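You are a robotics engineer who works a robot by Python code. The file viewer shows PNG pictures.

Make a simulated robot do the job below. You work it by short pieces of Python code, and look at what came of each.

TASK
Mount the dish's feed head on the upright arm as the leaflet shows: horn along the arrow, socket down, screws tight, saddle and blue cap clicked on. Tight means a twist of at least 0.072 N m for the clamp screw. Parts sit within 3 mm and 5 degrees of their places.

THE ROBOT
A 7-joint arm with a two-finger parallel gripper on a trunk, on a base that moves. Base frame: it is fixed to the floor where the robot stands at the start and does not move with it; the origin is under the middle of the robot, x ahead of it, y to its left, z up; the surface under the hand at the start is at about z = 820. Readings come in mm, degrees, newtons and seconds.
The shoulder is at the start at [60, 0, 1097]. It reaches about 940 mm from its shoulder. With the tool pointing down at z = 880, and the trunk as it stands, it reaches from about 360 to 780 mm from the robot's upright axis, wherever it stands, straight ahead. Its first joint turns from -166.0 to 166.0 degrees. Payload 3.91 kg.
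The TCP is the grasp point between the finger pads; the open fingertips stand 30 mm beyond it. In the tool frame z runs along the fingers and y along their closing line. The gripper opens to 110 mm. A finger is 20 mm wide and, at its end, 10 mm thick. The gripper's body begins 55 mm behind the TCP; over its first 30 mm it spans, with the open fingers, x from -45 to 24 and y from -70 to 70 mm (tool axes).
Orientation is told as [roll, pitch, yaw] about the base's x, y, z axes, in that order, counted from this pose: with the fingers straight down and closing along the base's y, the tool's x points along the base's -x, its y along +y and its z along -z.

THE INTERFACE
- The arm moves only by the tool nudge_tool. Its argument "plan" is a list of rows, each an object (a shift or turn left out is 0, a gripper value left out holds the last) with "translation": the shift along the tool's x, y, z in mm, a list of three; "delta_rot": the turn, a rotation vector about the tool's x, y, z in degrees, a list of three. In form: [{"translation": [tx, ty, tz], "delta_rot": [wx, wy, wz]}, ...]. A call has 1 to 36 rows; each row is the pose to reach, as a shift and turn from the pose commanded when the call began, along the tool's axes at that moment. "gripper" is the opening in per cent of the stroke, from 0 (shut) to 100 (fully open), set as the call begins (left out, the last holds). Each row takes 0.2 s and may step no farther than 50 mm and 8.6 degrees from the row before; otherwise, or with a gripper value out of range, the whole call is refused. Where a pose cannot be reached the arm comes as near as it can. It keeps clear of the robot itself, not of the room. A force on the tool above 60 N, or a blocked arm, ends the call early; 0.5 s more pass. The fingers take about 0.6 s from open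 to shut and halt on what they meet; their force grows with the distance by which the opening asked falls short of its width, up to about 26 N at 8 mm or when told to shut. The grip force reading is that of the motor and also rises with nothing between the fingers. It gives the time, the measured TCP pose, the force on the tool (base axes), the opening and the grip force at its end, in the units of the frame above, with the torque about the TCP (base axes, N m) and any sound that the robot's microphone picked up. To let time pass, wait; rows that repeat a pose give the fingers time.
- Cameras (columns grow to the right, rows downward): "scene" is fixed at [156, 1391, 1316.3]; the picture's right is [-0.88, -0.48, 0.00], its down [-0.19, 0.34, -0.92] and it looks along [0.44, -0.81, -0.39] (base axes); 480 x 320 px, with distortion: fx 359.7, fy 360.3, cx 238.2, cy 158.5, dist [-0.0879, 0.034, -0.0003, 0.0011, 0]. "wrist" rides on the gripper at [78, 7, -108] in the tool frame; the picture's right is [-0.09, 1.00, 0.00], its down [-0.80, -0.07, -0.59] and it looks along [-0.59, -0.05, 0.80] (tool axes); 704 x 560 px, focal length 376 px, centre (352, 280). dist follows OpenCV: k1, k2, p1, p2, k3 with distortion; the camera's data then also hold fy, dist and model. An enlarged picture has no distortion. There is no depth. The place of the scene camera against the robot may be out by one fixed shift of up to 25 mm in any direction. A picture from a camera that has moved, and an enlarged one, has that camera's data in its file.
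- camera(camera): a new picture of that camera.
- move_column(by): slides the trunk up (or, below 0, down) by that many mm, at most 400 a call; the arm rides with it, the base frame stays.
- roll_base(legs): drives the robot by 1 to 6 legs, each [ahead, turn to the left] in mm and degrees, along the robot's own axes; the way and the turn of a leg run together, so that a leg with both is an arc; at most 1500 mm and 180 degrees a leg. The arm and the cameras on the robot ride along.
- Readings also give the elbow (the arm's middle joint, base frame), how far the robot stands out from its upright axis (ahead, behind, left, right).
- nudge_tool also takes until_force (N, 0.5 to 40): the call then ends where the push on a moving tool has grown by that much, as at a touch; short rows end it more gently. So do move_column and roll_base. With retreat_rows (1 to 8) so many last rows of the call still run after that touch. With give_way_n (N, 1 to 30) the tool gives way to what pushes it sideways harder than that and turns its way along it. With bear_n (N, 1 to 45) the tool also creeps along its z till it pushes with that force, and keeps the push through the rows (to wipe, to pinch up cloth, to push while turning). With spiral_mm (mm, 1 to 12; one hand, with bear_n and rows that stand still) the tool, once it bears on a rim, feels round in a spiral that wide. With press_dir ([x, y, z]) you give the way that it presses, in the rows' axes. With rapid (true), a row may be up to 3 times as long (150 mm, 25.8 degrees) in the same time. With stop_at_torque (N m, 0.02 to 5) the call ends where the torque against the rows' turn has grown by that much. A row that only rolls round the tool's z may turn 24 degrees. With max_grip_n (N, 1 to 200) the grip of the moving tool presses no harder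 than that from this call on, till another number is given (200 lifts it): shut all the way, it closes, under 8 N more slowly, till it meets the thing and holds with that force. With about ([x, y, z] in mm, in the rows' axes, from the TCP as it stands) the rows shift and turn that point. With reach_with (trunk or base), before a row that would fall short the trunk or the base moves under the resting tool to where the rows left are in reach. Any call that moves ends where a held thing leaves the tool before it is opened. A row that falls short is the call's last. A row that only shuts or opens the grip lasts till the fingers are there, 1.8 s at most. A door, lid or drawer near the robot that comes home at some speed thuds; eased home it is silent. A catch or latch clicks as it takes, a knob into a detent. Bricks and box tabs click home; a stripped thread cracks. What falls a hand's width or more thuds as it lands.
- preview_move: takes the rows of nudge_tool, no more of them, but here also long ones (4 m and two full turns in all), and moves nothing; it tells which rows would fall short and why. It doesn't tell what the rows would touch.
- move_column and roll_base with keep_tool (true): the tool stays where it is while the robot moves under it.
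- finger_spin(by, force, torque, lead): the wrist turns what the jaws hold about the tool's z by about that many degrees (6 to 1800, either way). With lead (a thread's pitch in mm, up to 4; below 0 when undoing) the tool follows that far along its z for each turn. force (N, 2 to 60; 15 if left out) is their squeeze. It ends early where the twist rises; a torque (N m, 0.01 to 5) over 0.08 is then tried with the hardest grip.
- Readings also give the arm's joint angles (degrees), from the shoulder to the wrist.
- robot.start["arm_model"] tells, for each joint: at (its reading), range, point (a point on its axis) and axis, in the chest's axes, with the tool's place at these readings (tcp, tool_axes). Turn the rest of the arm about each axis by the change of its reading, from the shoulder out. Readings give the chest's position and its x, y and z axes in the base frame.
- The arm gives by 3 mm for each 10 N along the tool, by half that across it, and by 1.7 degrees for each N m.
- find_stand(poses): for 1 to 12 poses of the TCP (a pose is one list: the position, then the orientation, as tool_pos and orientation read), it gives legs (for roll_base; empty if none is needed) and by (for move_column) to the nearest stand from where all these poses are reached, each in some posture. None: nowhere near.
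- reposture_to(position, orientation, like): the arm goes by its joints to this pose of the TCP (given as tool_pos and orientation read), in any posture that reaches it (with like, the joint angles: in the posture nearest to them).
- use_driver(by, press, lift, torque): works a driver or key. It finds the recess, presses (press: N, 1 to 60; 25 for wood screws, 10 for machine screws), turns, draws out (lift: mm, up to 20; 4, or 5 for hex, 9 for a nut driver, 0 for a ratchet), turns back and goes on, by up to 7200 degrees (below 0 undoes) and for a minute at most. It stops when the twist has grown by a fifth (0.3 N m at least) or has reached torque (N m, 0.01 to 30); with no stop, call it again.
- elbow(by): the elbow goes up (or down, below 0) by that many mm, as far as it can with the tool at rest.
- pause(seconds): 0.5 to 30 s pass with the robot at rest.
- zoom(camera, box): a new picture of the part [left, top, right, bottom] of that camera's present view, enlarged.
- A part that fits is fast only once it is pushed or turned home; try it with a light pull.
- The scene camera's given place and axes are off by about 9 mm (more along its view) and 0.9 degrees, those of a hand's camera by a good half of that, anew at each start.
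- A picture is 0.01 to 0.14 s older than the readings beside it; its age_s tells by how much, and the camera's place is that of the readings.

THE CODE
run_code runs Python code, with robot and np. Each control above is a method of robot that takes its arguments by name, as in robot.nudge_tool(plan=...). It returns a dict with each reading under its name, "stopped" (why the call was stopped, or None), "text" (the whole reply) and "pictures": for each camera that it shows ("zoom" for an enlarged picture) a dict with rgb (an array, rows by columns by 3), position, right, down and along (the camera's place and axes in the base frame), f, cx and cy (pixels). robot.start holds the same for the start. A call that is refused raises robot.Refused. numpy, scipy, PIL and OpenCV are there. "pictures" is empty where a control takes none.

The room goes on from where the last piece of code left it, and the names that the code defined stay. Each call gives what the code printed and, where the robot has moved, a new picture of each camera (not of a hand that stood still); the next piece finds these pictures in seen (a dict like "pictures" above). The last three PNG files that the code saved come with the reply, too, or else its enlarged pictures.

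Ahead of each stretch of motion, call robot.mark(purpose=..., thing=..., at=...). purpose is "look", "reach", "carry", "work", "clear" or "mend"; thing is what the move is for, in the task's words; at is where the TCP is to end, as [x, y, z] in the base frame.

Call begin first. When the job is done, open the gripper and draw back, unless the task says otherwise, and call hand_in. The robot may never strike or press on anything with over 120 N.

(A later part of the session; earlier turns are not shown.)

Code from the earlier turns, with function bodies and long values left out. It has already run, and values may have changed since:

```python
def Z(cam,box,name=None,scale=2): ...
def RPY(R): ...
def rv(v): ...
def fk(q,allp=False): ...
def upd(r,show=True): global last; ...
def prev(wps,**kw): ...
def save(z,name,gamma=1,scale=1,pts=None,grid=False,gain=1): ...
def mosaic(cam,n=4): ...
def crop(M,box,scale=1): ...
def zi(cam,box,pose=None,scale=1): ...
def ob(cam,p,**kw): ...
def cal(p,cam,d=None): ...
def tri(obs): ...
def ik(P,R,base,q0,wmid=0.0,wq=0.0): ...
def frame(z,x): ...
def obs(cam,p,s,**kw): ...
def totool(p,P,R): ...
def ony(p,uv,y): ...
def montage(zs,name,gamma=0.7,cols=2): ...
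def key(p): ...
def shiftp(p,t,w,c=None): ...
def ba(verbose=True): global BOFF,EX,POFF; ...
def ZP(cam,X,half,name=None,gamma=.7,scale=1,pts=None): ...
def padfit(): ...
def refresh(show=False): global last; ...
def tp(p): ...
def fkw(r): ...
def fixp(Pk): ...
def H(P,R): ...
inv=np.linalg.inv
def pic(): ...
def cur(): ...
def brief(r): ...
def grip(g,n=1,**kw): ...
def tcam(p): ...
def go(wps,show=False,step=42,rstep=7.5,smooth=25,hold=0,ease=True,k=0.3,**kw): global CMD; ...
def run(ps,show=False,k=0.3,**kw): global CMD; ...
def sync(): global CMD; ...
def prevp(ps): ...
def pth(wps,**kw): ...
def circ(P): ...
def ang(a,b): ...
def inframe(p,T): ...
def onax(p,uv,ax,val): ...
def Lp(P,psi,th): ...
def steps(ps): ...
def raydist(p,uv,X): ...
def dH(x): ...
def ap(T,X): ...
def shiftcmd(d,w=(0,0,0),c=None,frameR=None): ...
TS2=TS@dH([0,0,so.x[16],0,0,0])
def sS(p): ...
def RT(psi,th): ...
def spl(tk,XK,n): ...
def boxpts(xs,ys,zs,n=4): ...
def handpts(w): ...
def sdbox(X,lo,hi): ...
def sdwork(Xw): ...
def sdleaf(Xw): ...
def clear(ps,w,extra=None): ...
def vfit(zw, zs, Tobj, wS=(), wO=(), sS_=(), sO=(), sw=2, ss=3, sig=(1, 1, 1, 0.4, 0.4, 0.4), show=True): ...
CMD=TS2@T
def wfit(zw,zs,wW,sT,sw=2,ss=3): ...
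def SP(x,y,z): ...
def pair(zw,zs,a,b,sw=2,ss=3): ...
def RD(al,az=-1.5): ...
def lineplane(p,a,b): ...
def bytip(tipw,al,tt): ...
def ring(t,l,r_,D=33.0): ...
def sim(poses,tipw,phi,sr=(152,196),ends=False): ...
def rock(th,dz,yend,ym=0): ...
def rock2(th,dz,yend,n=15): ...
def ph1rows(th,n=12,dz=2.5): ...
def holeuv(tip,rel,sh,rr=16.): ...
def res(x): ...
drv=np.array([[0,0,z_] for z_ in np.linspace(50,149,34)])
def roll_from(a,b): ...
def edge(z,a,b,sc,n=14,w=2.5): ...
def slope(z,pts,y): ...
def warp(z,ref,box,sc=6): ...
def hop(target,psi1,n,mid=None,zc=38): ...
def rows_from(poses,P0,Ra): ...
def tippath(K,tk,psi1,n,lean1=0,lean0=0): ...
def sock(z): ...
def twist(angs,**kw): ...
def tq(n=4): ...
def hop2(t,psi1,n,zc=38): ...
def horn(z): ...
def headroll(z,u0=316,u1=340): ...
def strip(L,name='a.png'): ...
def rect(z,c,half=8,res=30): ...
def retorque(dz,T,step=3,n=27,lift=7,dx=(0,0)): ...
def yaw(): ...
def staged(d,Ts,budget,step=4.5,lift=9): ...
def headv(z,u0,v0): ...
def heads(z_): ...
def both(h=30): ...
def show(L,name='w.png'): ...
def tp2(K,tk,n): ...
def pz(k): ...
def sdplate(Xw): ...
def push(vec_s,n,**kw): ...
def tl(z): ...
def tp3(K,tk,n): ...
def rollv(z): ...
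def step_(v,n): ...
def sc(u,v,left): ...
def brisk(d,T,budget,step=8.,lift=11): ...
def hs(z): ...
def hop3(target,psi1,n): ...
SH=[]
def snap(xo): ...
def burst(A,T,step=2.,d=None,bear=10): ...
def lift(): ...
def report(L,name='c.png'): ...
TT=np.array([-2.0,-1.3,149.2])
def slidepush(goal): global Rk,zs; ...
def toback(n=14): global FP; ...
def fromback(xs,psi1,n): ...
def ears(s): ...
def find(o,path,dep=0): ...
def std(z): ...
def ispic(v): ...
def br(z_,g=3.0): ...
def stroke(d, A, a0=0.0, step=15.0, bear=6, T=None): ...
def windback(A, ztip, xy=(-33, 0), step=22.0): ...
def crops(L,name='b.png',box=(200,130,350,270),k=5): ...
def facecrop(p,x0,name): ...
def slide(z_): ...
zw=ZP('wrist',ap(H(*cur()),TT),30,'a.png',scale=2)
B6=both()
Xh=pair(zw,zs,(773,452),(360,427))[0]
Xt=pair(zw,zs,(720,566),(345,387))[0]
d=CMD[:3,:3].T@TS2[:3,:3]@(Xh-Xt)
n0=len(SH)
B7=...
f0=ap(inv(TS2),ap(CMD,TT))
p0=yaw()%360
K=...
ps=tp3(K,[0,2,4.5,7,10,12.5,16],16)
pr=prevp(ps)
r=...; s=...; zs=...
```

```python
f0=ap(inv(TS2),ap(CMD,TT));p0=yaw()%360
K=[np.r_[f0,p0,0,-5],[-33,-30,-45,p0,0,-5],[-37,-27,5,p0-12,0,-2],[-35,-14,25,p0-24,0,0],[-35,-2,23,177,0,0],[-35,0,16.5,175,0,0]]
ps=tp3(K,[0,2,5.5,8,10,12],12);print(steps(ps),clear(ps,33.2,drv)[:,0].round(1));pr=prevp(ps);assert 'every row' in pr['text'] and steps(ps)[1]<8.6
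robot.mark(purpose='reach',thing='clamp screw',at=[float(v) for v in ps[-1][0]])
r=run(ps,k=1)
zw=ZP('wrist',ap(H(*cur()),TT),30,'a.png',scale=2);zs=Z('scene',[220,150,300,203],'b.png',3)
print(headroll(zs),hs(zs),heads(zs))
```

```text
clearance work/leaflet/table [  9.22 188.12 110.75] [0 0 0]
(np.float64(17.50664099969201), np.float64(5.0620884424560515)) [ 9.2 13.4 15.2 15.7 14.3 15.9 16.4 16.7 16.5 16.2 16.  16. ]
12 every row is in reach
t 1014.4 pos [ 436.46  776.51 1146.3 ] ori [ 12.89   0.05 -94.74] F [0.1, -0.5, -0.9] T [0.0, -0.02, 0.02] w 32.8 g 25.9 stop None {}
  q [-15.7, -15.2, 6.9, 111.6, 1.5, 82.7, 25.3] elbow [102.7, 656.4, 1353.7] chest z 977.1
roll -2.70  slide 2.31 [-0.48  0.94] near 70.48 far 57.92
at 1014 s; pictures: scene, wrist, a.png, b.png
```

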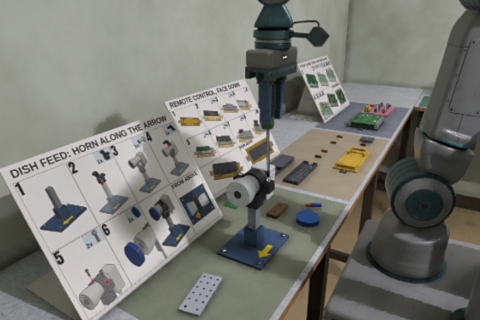

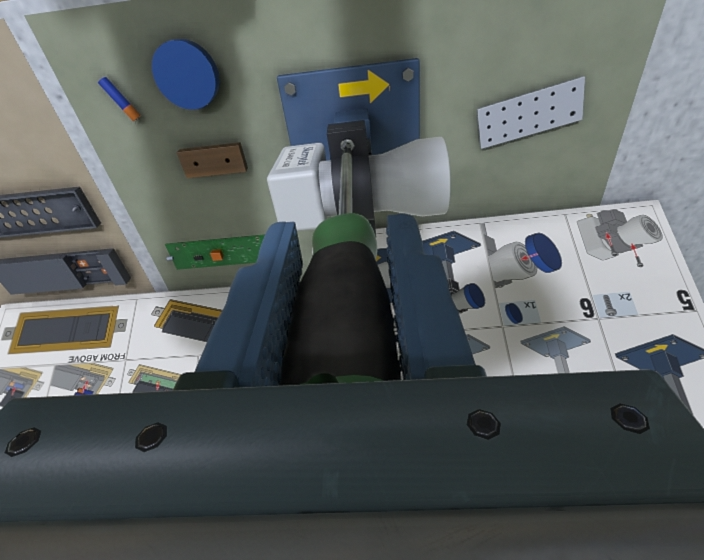

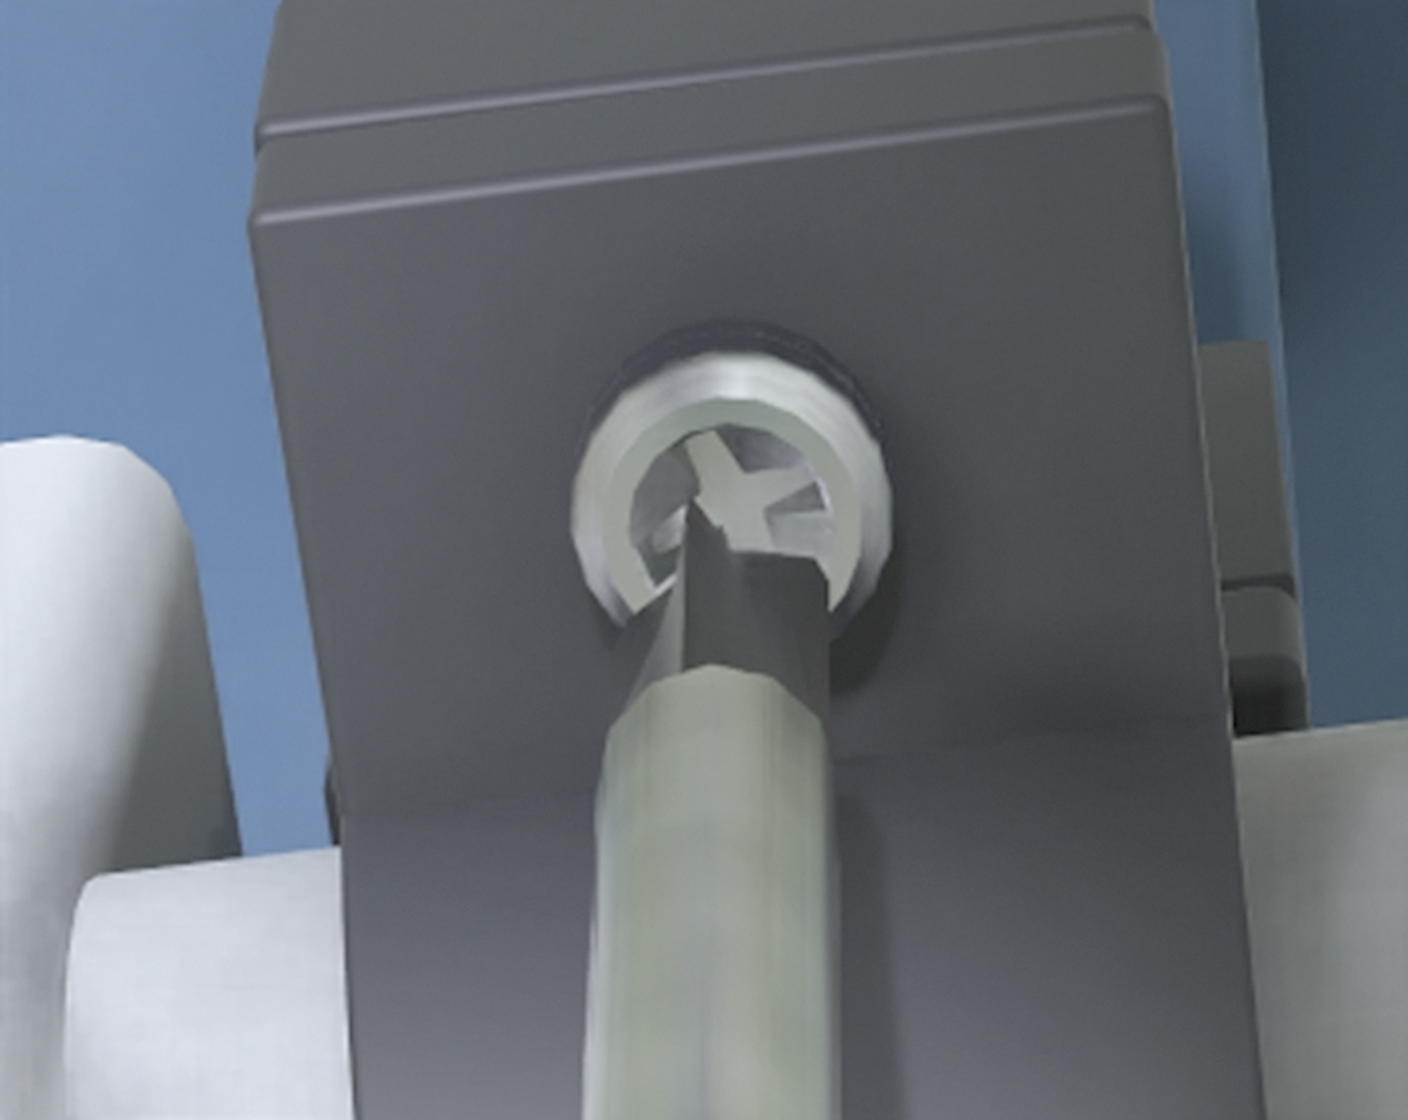

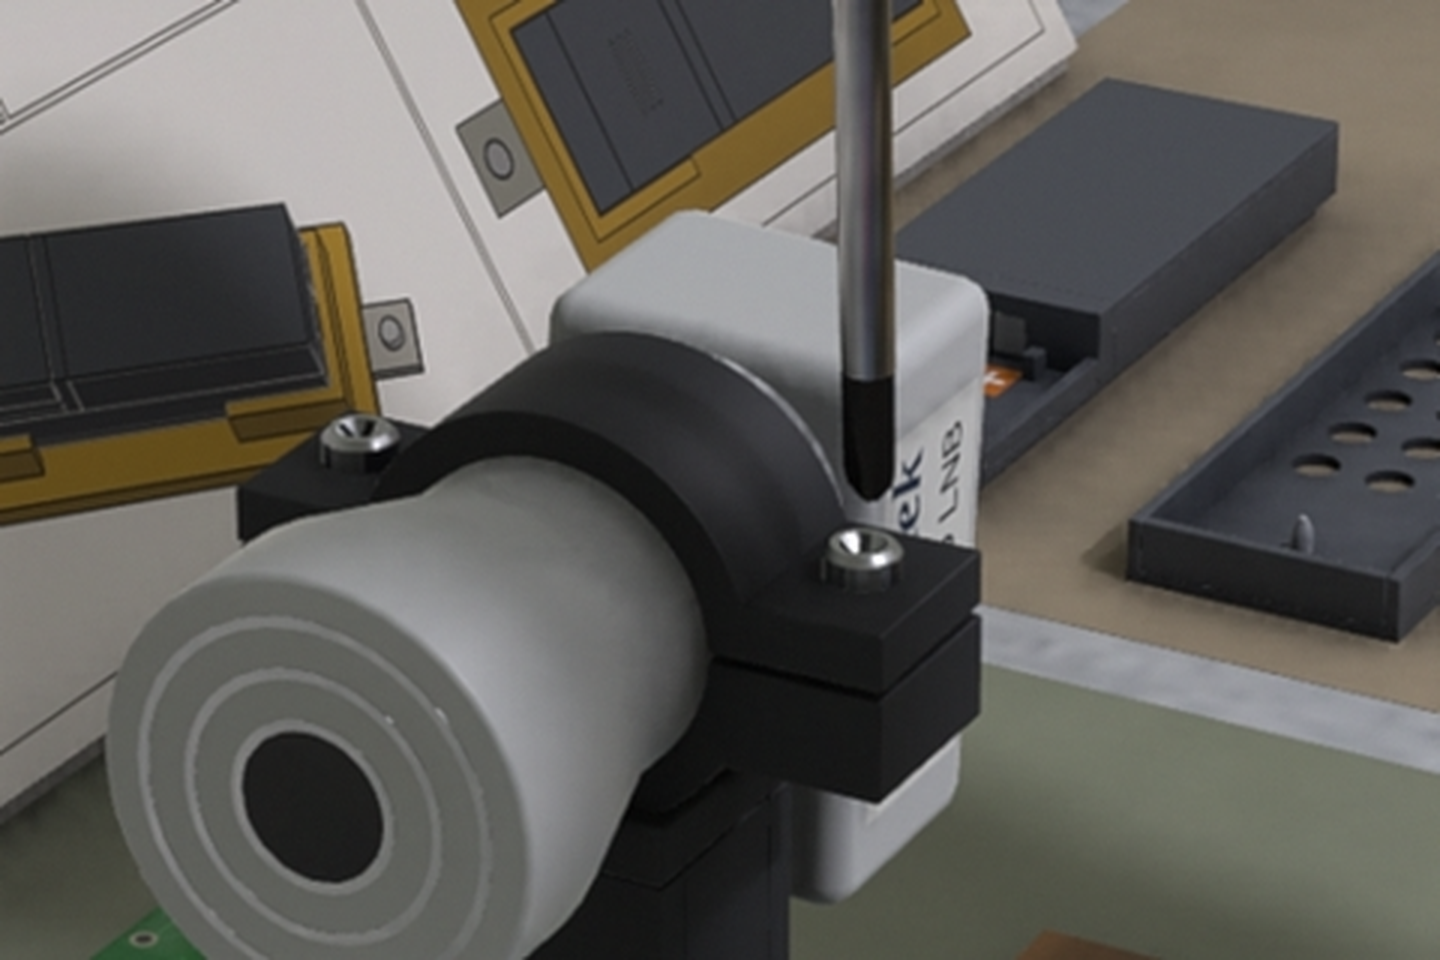

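```python
Xh=pair(zw,zs,(733,532),(863,544))[0];Xt=pair(zw,zs,(720,570),(869,502))[0];print(Xh,Xt)
d=CMD[:3,:3].T@TS2[:3,:3]@(Xh-Xt);print(d)
robot.mark(purpose='work',thing='clamp screw',at=[float(v) for v in SP(-33,0,159)])
n0=len(SH)
r=burst(68,.09,step=4.,d=d,bear=9);snap(33)
if not r['stopped'] and -4<rollv(SH[-1][3])<-2: r=burst(40,.09,step=4.,bear=9);snap(33)
if r['stopped']: lift();B8=both();show([B7,B8])
report(SH[n0:])
```

```text
[-32.65   0.34  12.44] [-33.31   0.15  17.69]
[-0.57  0.2   5.26]
T 0.09 turned 67.7 1019.1 [0.1, 0.5, 8.8] [0.02, 0.08, 0.0]  None q7 89.7
T 0.09 turned 39.8 1021.6 [-1.6, 0.6, 8.1] [0.11, 0.09, 0.03]  None q7 127.5
1019.1 -72.8 roll -3.83  slide 1.43 [0.2  1.03] near 70.74 far 57.91
1021.6 -112.6 roll -4.42  slide 1.42 [0.03 1.09] near 70.74 far 57.90
at 1022 s; pictures: scene, wrist, c.png
```

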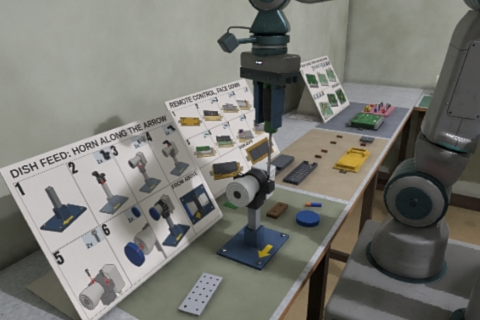

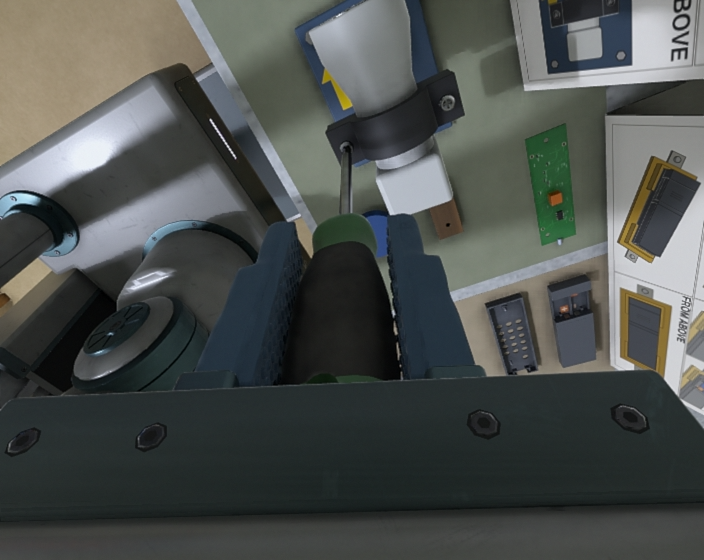

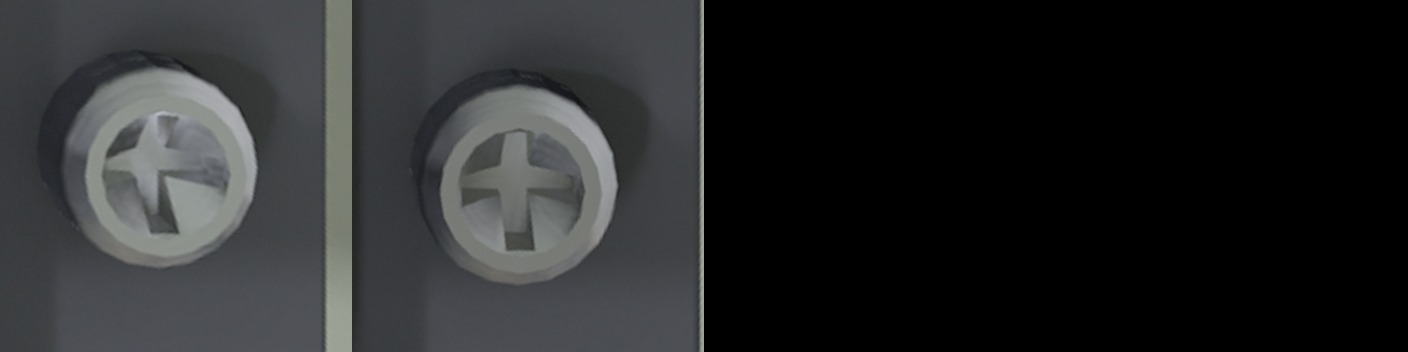

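```python
n0=len(SH)
r=burst(40,.08,step=4.,bear=9);snap(33)
lift();B8=both();show([B7,B8]);zs=Z('scene',[220,150,300,203],'b.png',3);print(headroll(zs,310,340),hs(zs),heads(zs))
report(SH[n0:])
```

```text
T 0.08 turned 40.4 1024.1 [-0.8, 1.0, 8.7] [0.09, -0.05, 0.02]  None q7 164.5
roll -4.91  slide 1.44 [-0.09  1.13] near 70.79 far 57.91
1024.1 -153.0 roll -4.83  slide 1.42 [-0.13  1.16] near 70.81 far 57.90
at 1025 s; pictures: scene, wrist, w.png, b.png, c.png
```

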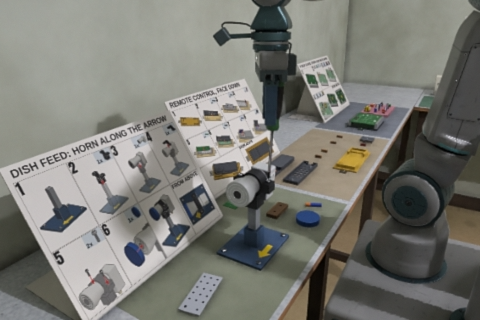

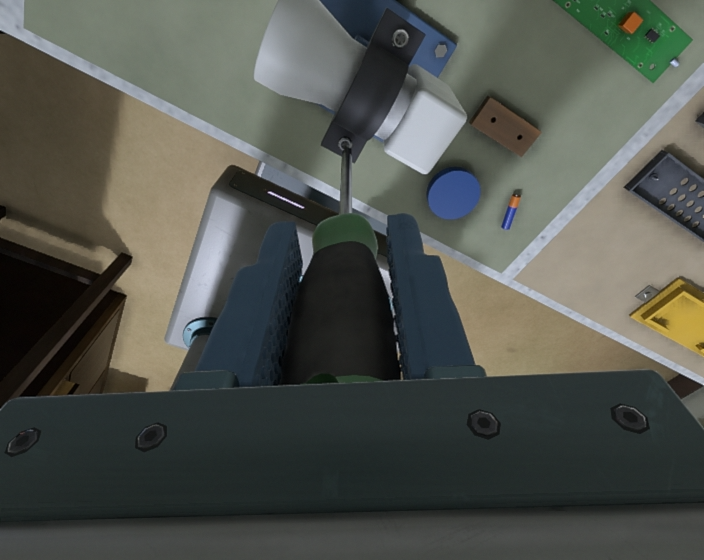

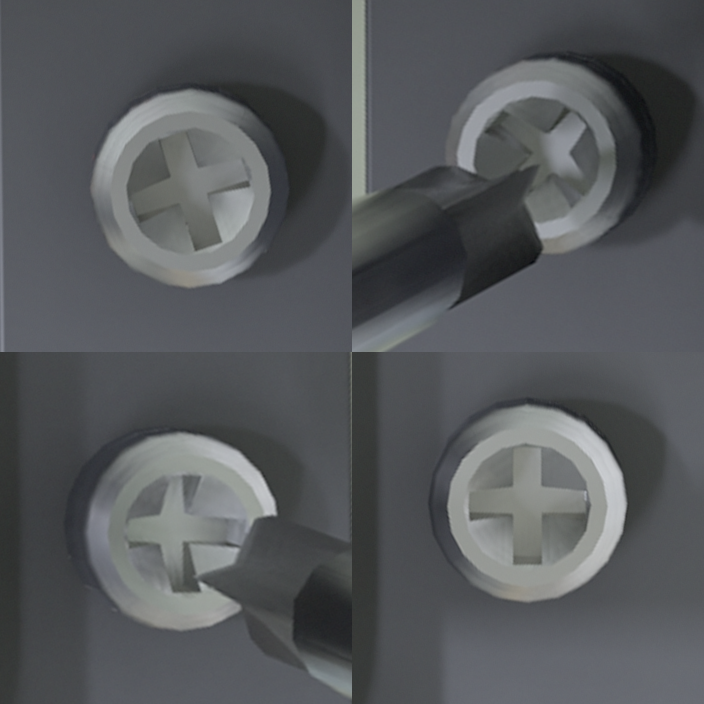

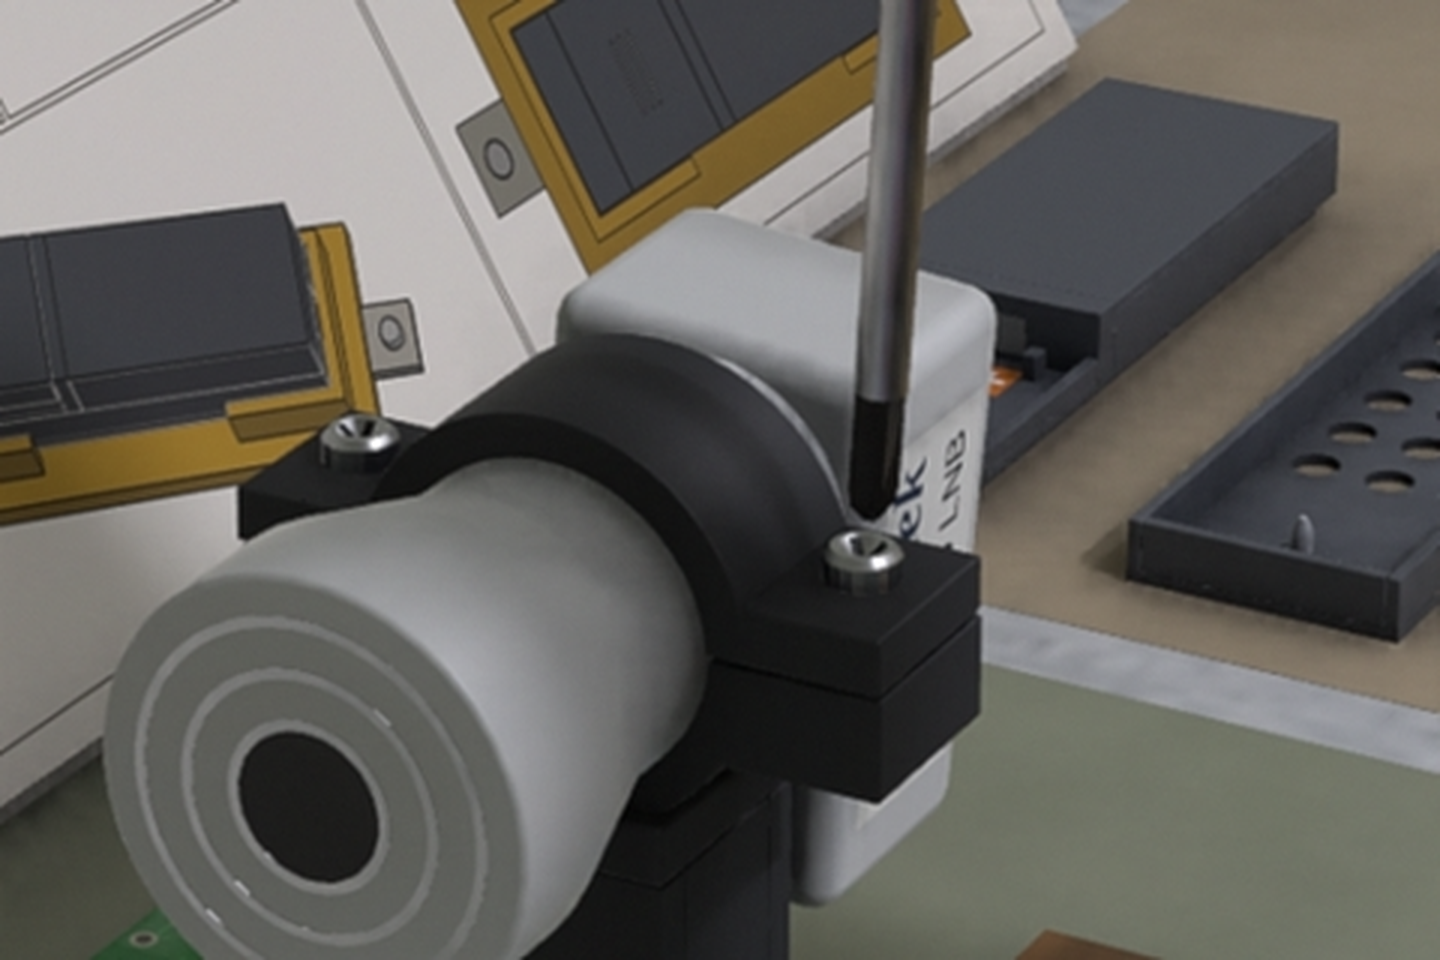

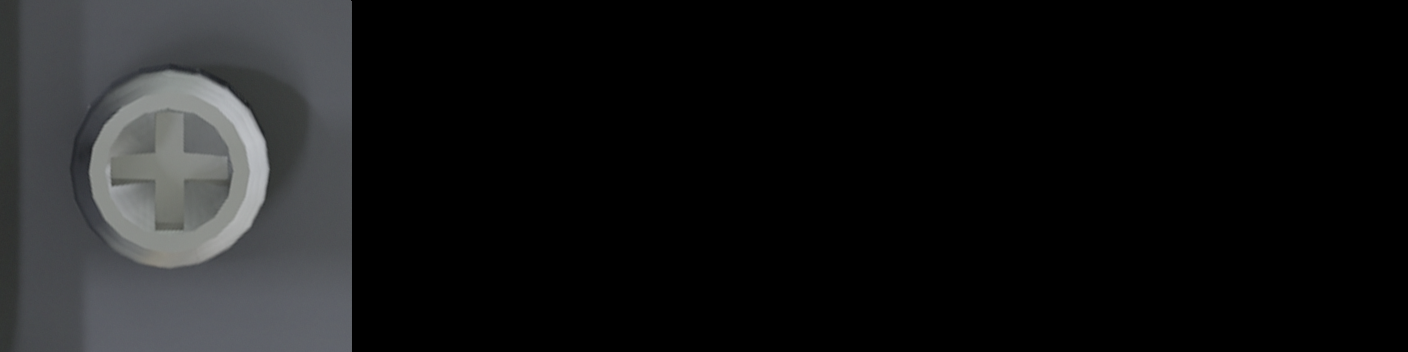

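```python
r=windback(-180,16.5)
zw=ZP('wrist',ap(H(*cur()),TT),30,'a.png',scale=2);zs=Z('scene',[220,150,300,203],'b.png',3)
print(headroll(zs,308,340),hs(zs),heads(zs))
```

```text
back t 1028.0 tip [-33.56  -1.4   18.01] psi 209.9 [-0.2, -0.6, 30.1] [0.0, -0.6, -0.4] None None q7 -9.1
roll -4.87  slide 1.44 [-0.11  1.17] near 70.78 far 57.92
at 1028 s; pictures: scene, wrist, a.png, b.png
```

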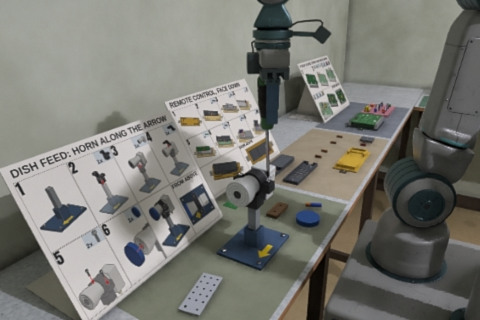

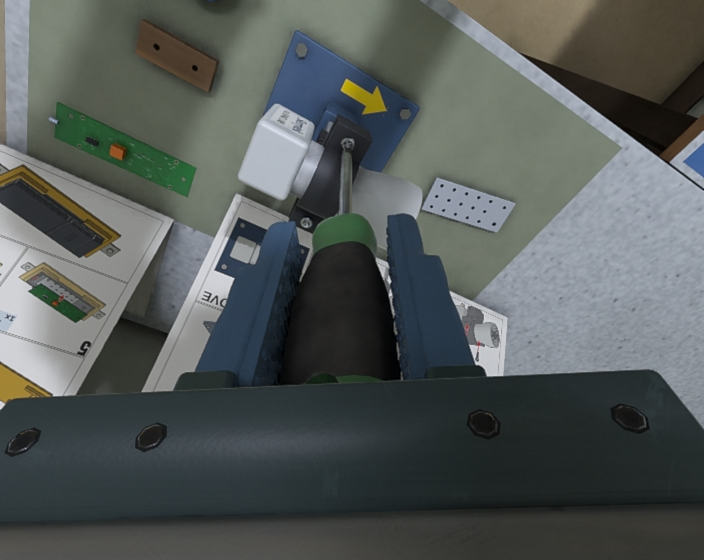

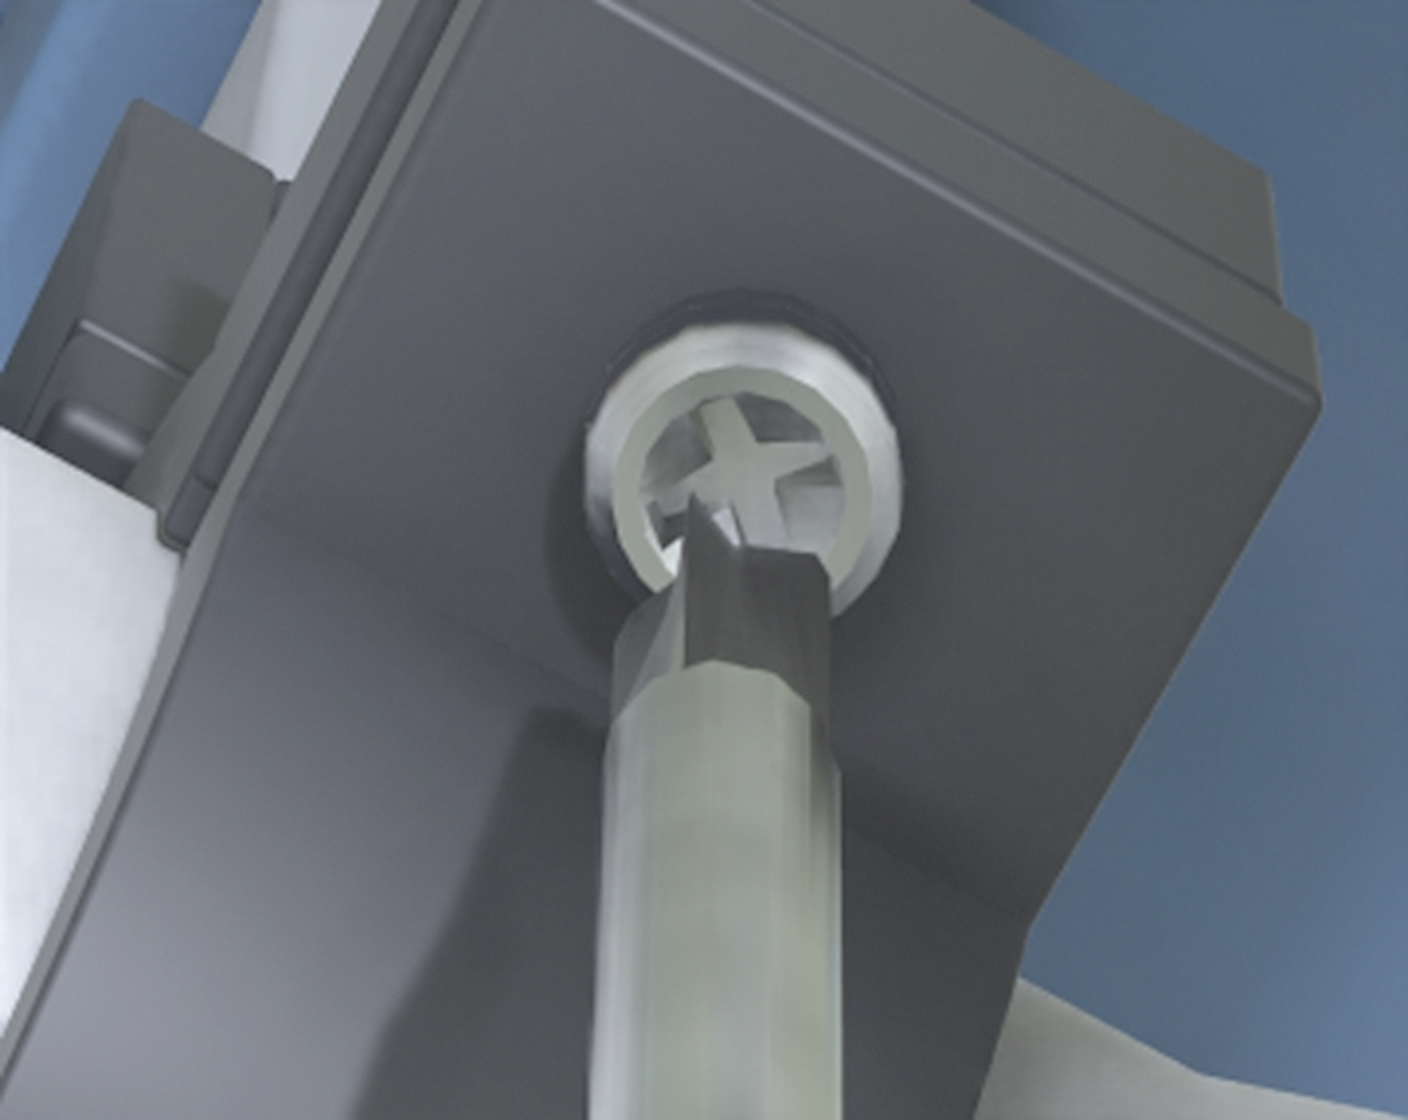

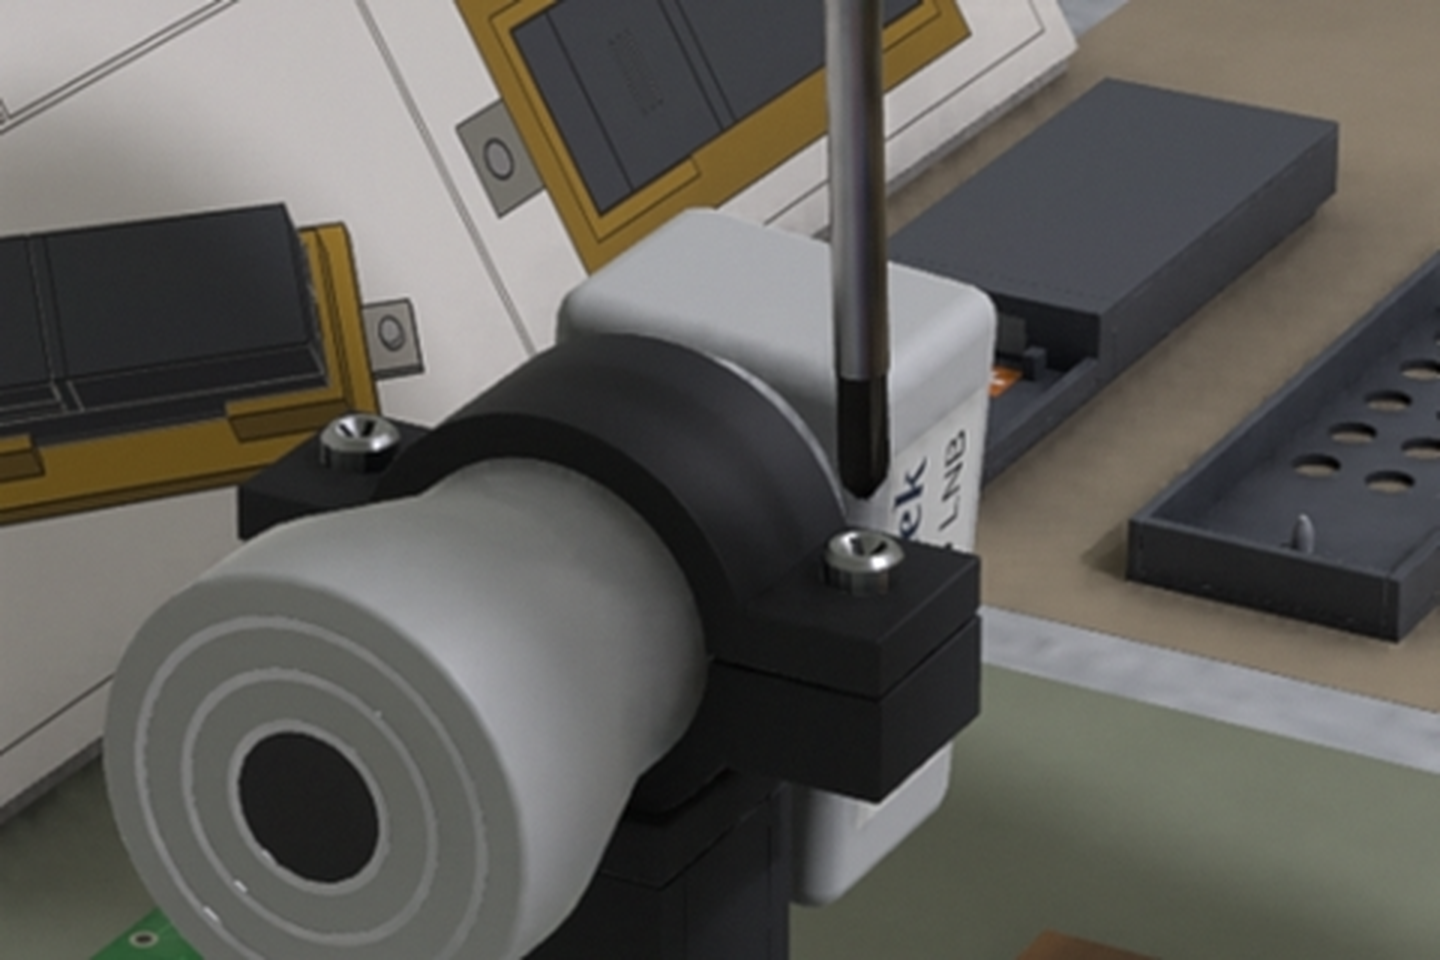

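```python
Xh=pair(zw,zs,(741,496),(863,547))[0];Xt=pair(zw,zs,(723,567),(864,500))[0];print(Xh,Xt)
d=CMD[:3,:3].T@TS2[:3,:3]@(Xh-Xt);print(d)
n0=len(SH)
r=burst(96,.09,step=3.,d=d,bear=9);snap(33)
if not r['stopped']: r=burst(45,.09,step=3.,bear=9);snap(33)
for s in SH[n0:]: print(headroll(s[3],306,340))
report(SH[n0:]);crops([zs,SH[-1][3]])
```

```text
[-33.38  -0.33  11.58] [-33.17  -0.66  17.26]
[0.04 0.4  5.68]
T 0.09 turned 71.2 1038.3 [0.2, 0.7, 0.3] [-0.08, 0.01, -0.03] stopped in row 29: t None q7 59.4
roll -5.08  slide 1.08
1038.3 -41.1 roll -5.08  slide 1.08 [-0.19  0.84] near 70.99 far 57.90
at 1038 s; pictures: scene, wrist, c.png, b.png
```

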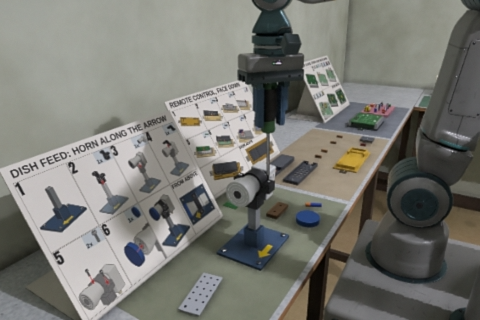

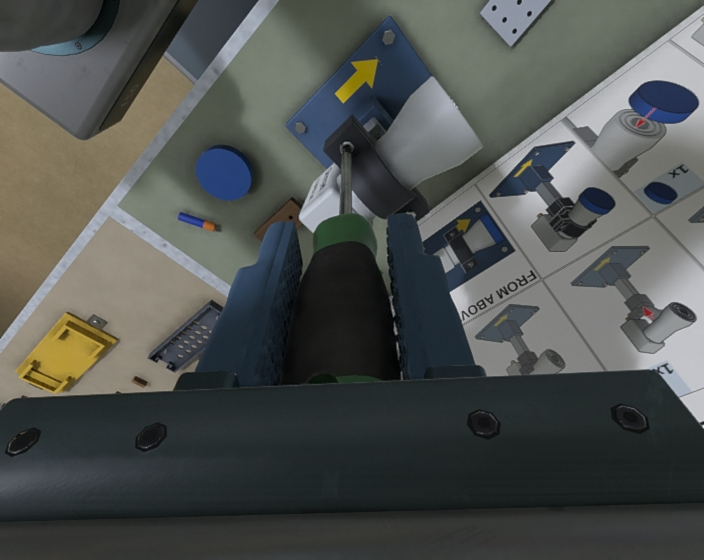

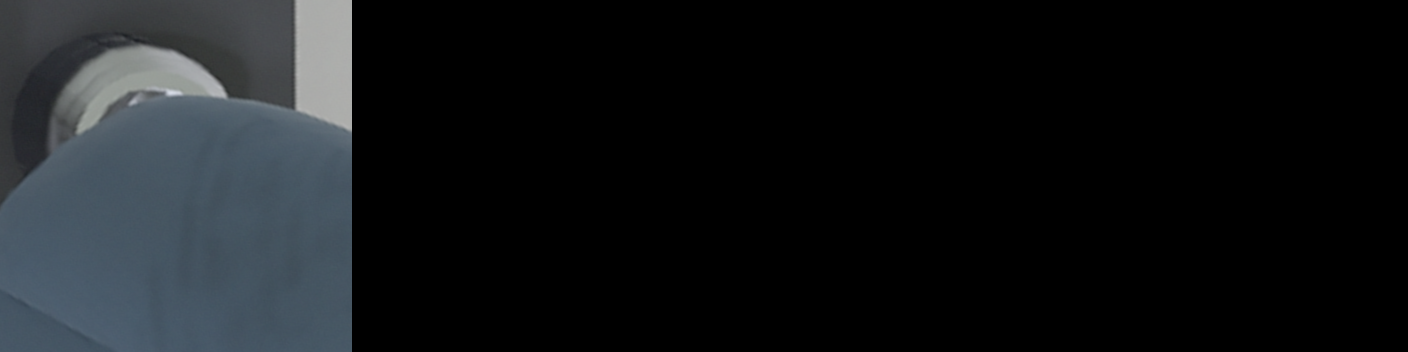

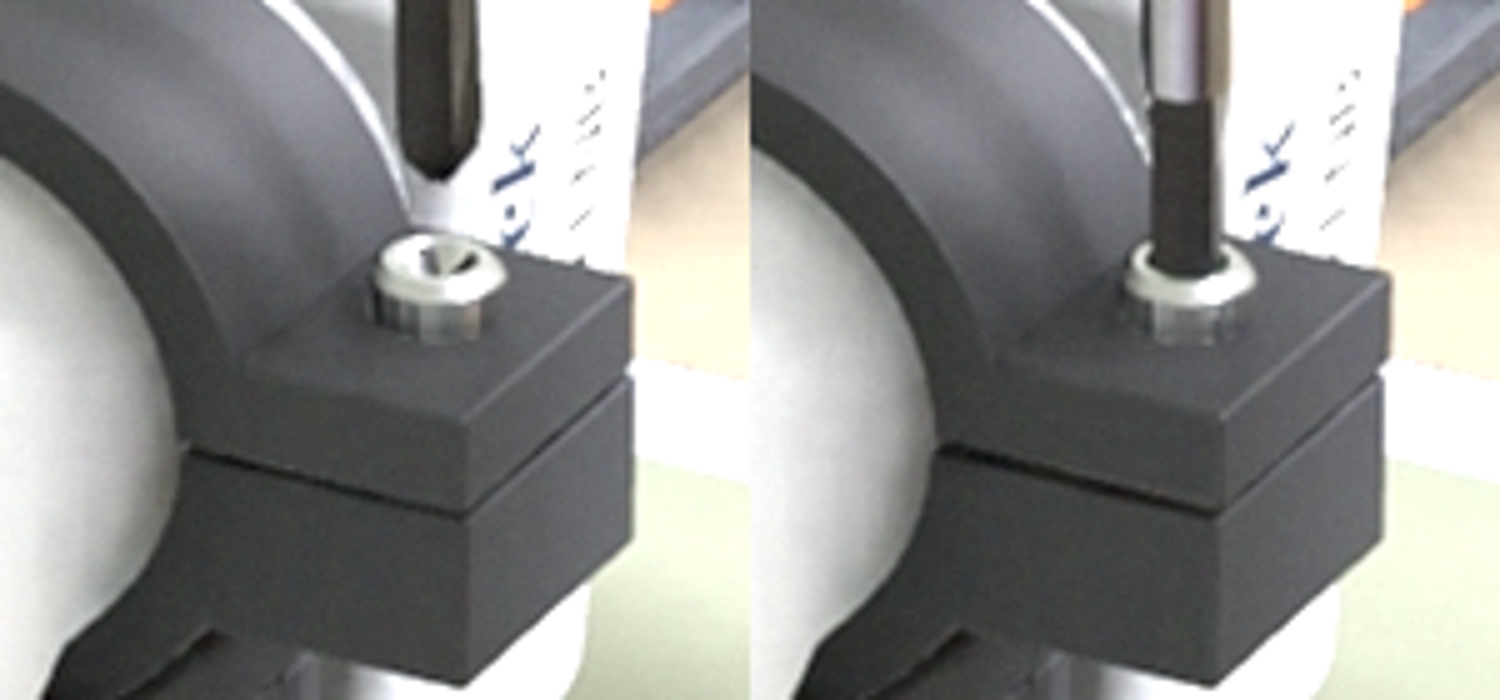

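```python
n0=len(SH)
r=burst(16,.12,step=1.5,bear=9);snap(33)
print(headroll(SH[-1][3],306,340),hs(SH[-1][3]),heads(SH[-1][3]))
lift()
r=upd(robot.nudge_tool(plan=[dict(translation=[0,0,-2*u],delta_rot=[0,0,24*u]) for u in (.3,.7,1)],about=[float(v) for v in TT]),False);sync()
B9=both();show([B8,B9]);zs=Z('scene',[220,150,300,203],'b.png',3);print(headroll(zs,306,340),hs(zs),heads(zs),yaw())
```

```text
T 0.12 turned 14.5 1044.4 [-1.2, -0.2, 9.0] [-0.03, 0.09, 0.07]  None q7 72.8
roll -5.12  slide 0.86 [-0.17  0.61] near 71.05 far 57.90
roll -5.12  slide 0.91 [-0.14  0.55] near 71.03 far 57.90 102.8120419212621
at 1047 s; pictures: scene, wrist, w.png, b.png
```

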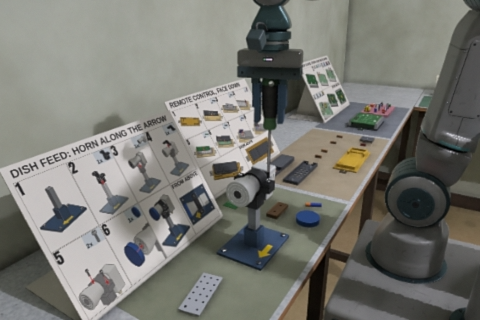

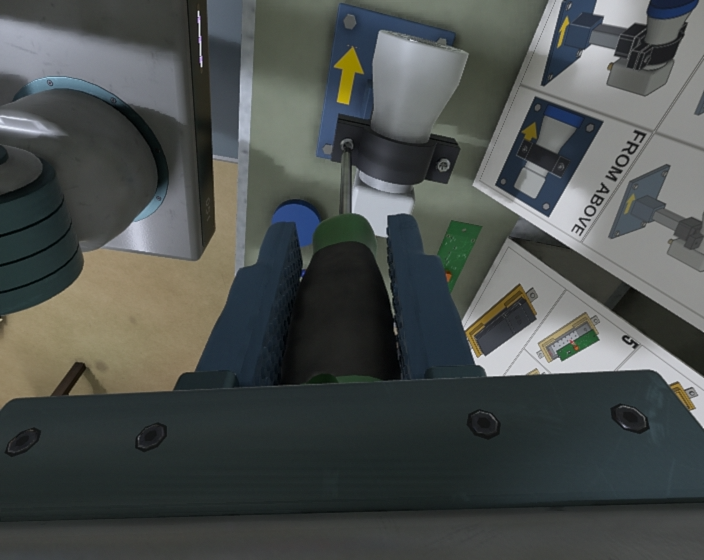

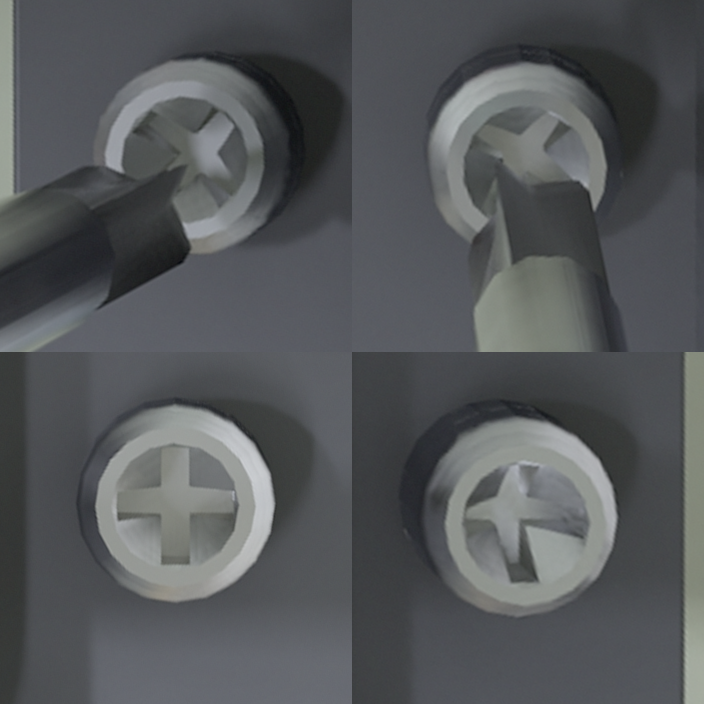

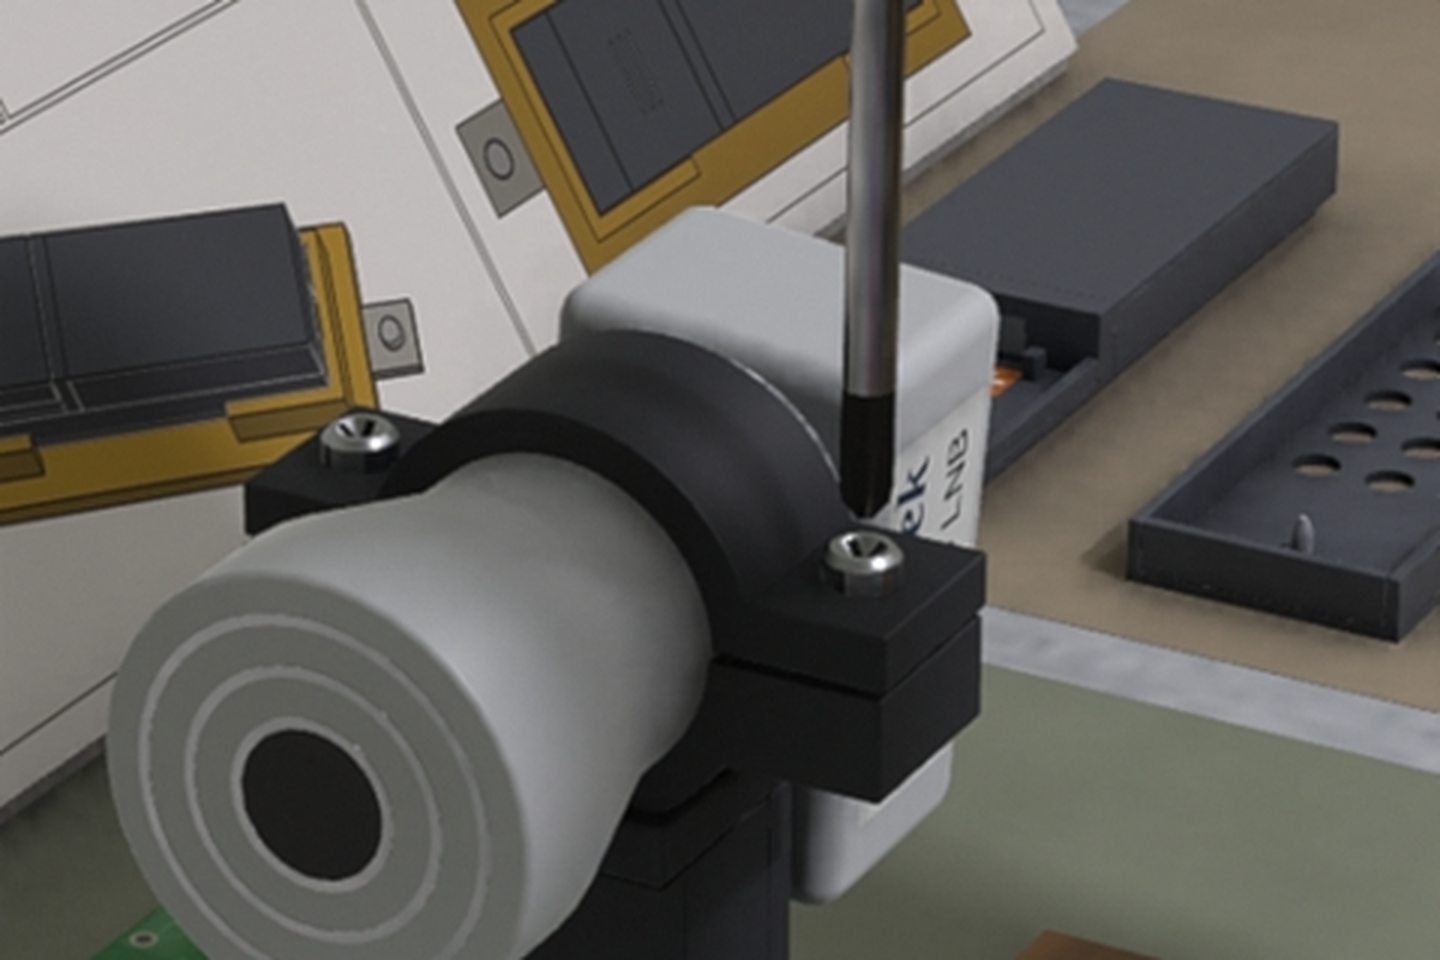

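```python
zw=ZP('wrist',ap(H(*cur()),TT),30,'a.png',scale=2)
```

```text
at 1047 s; pictures: a.png
```

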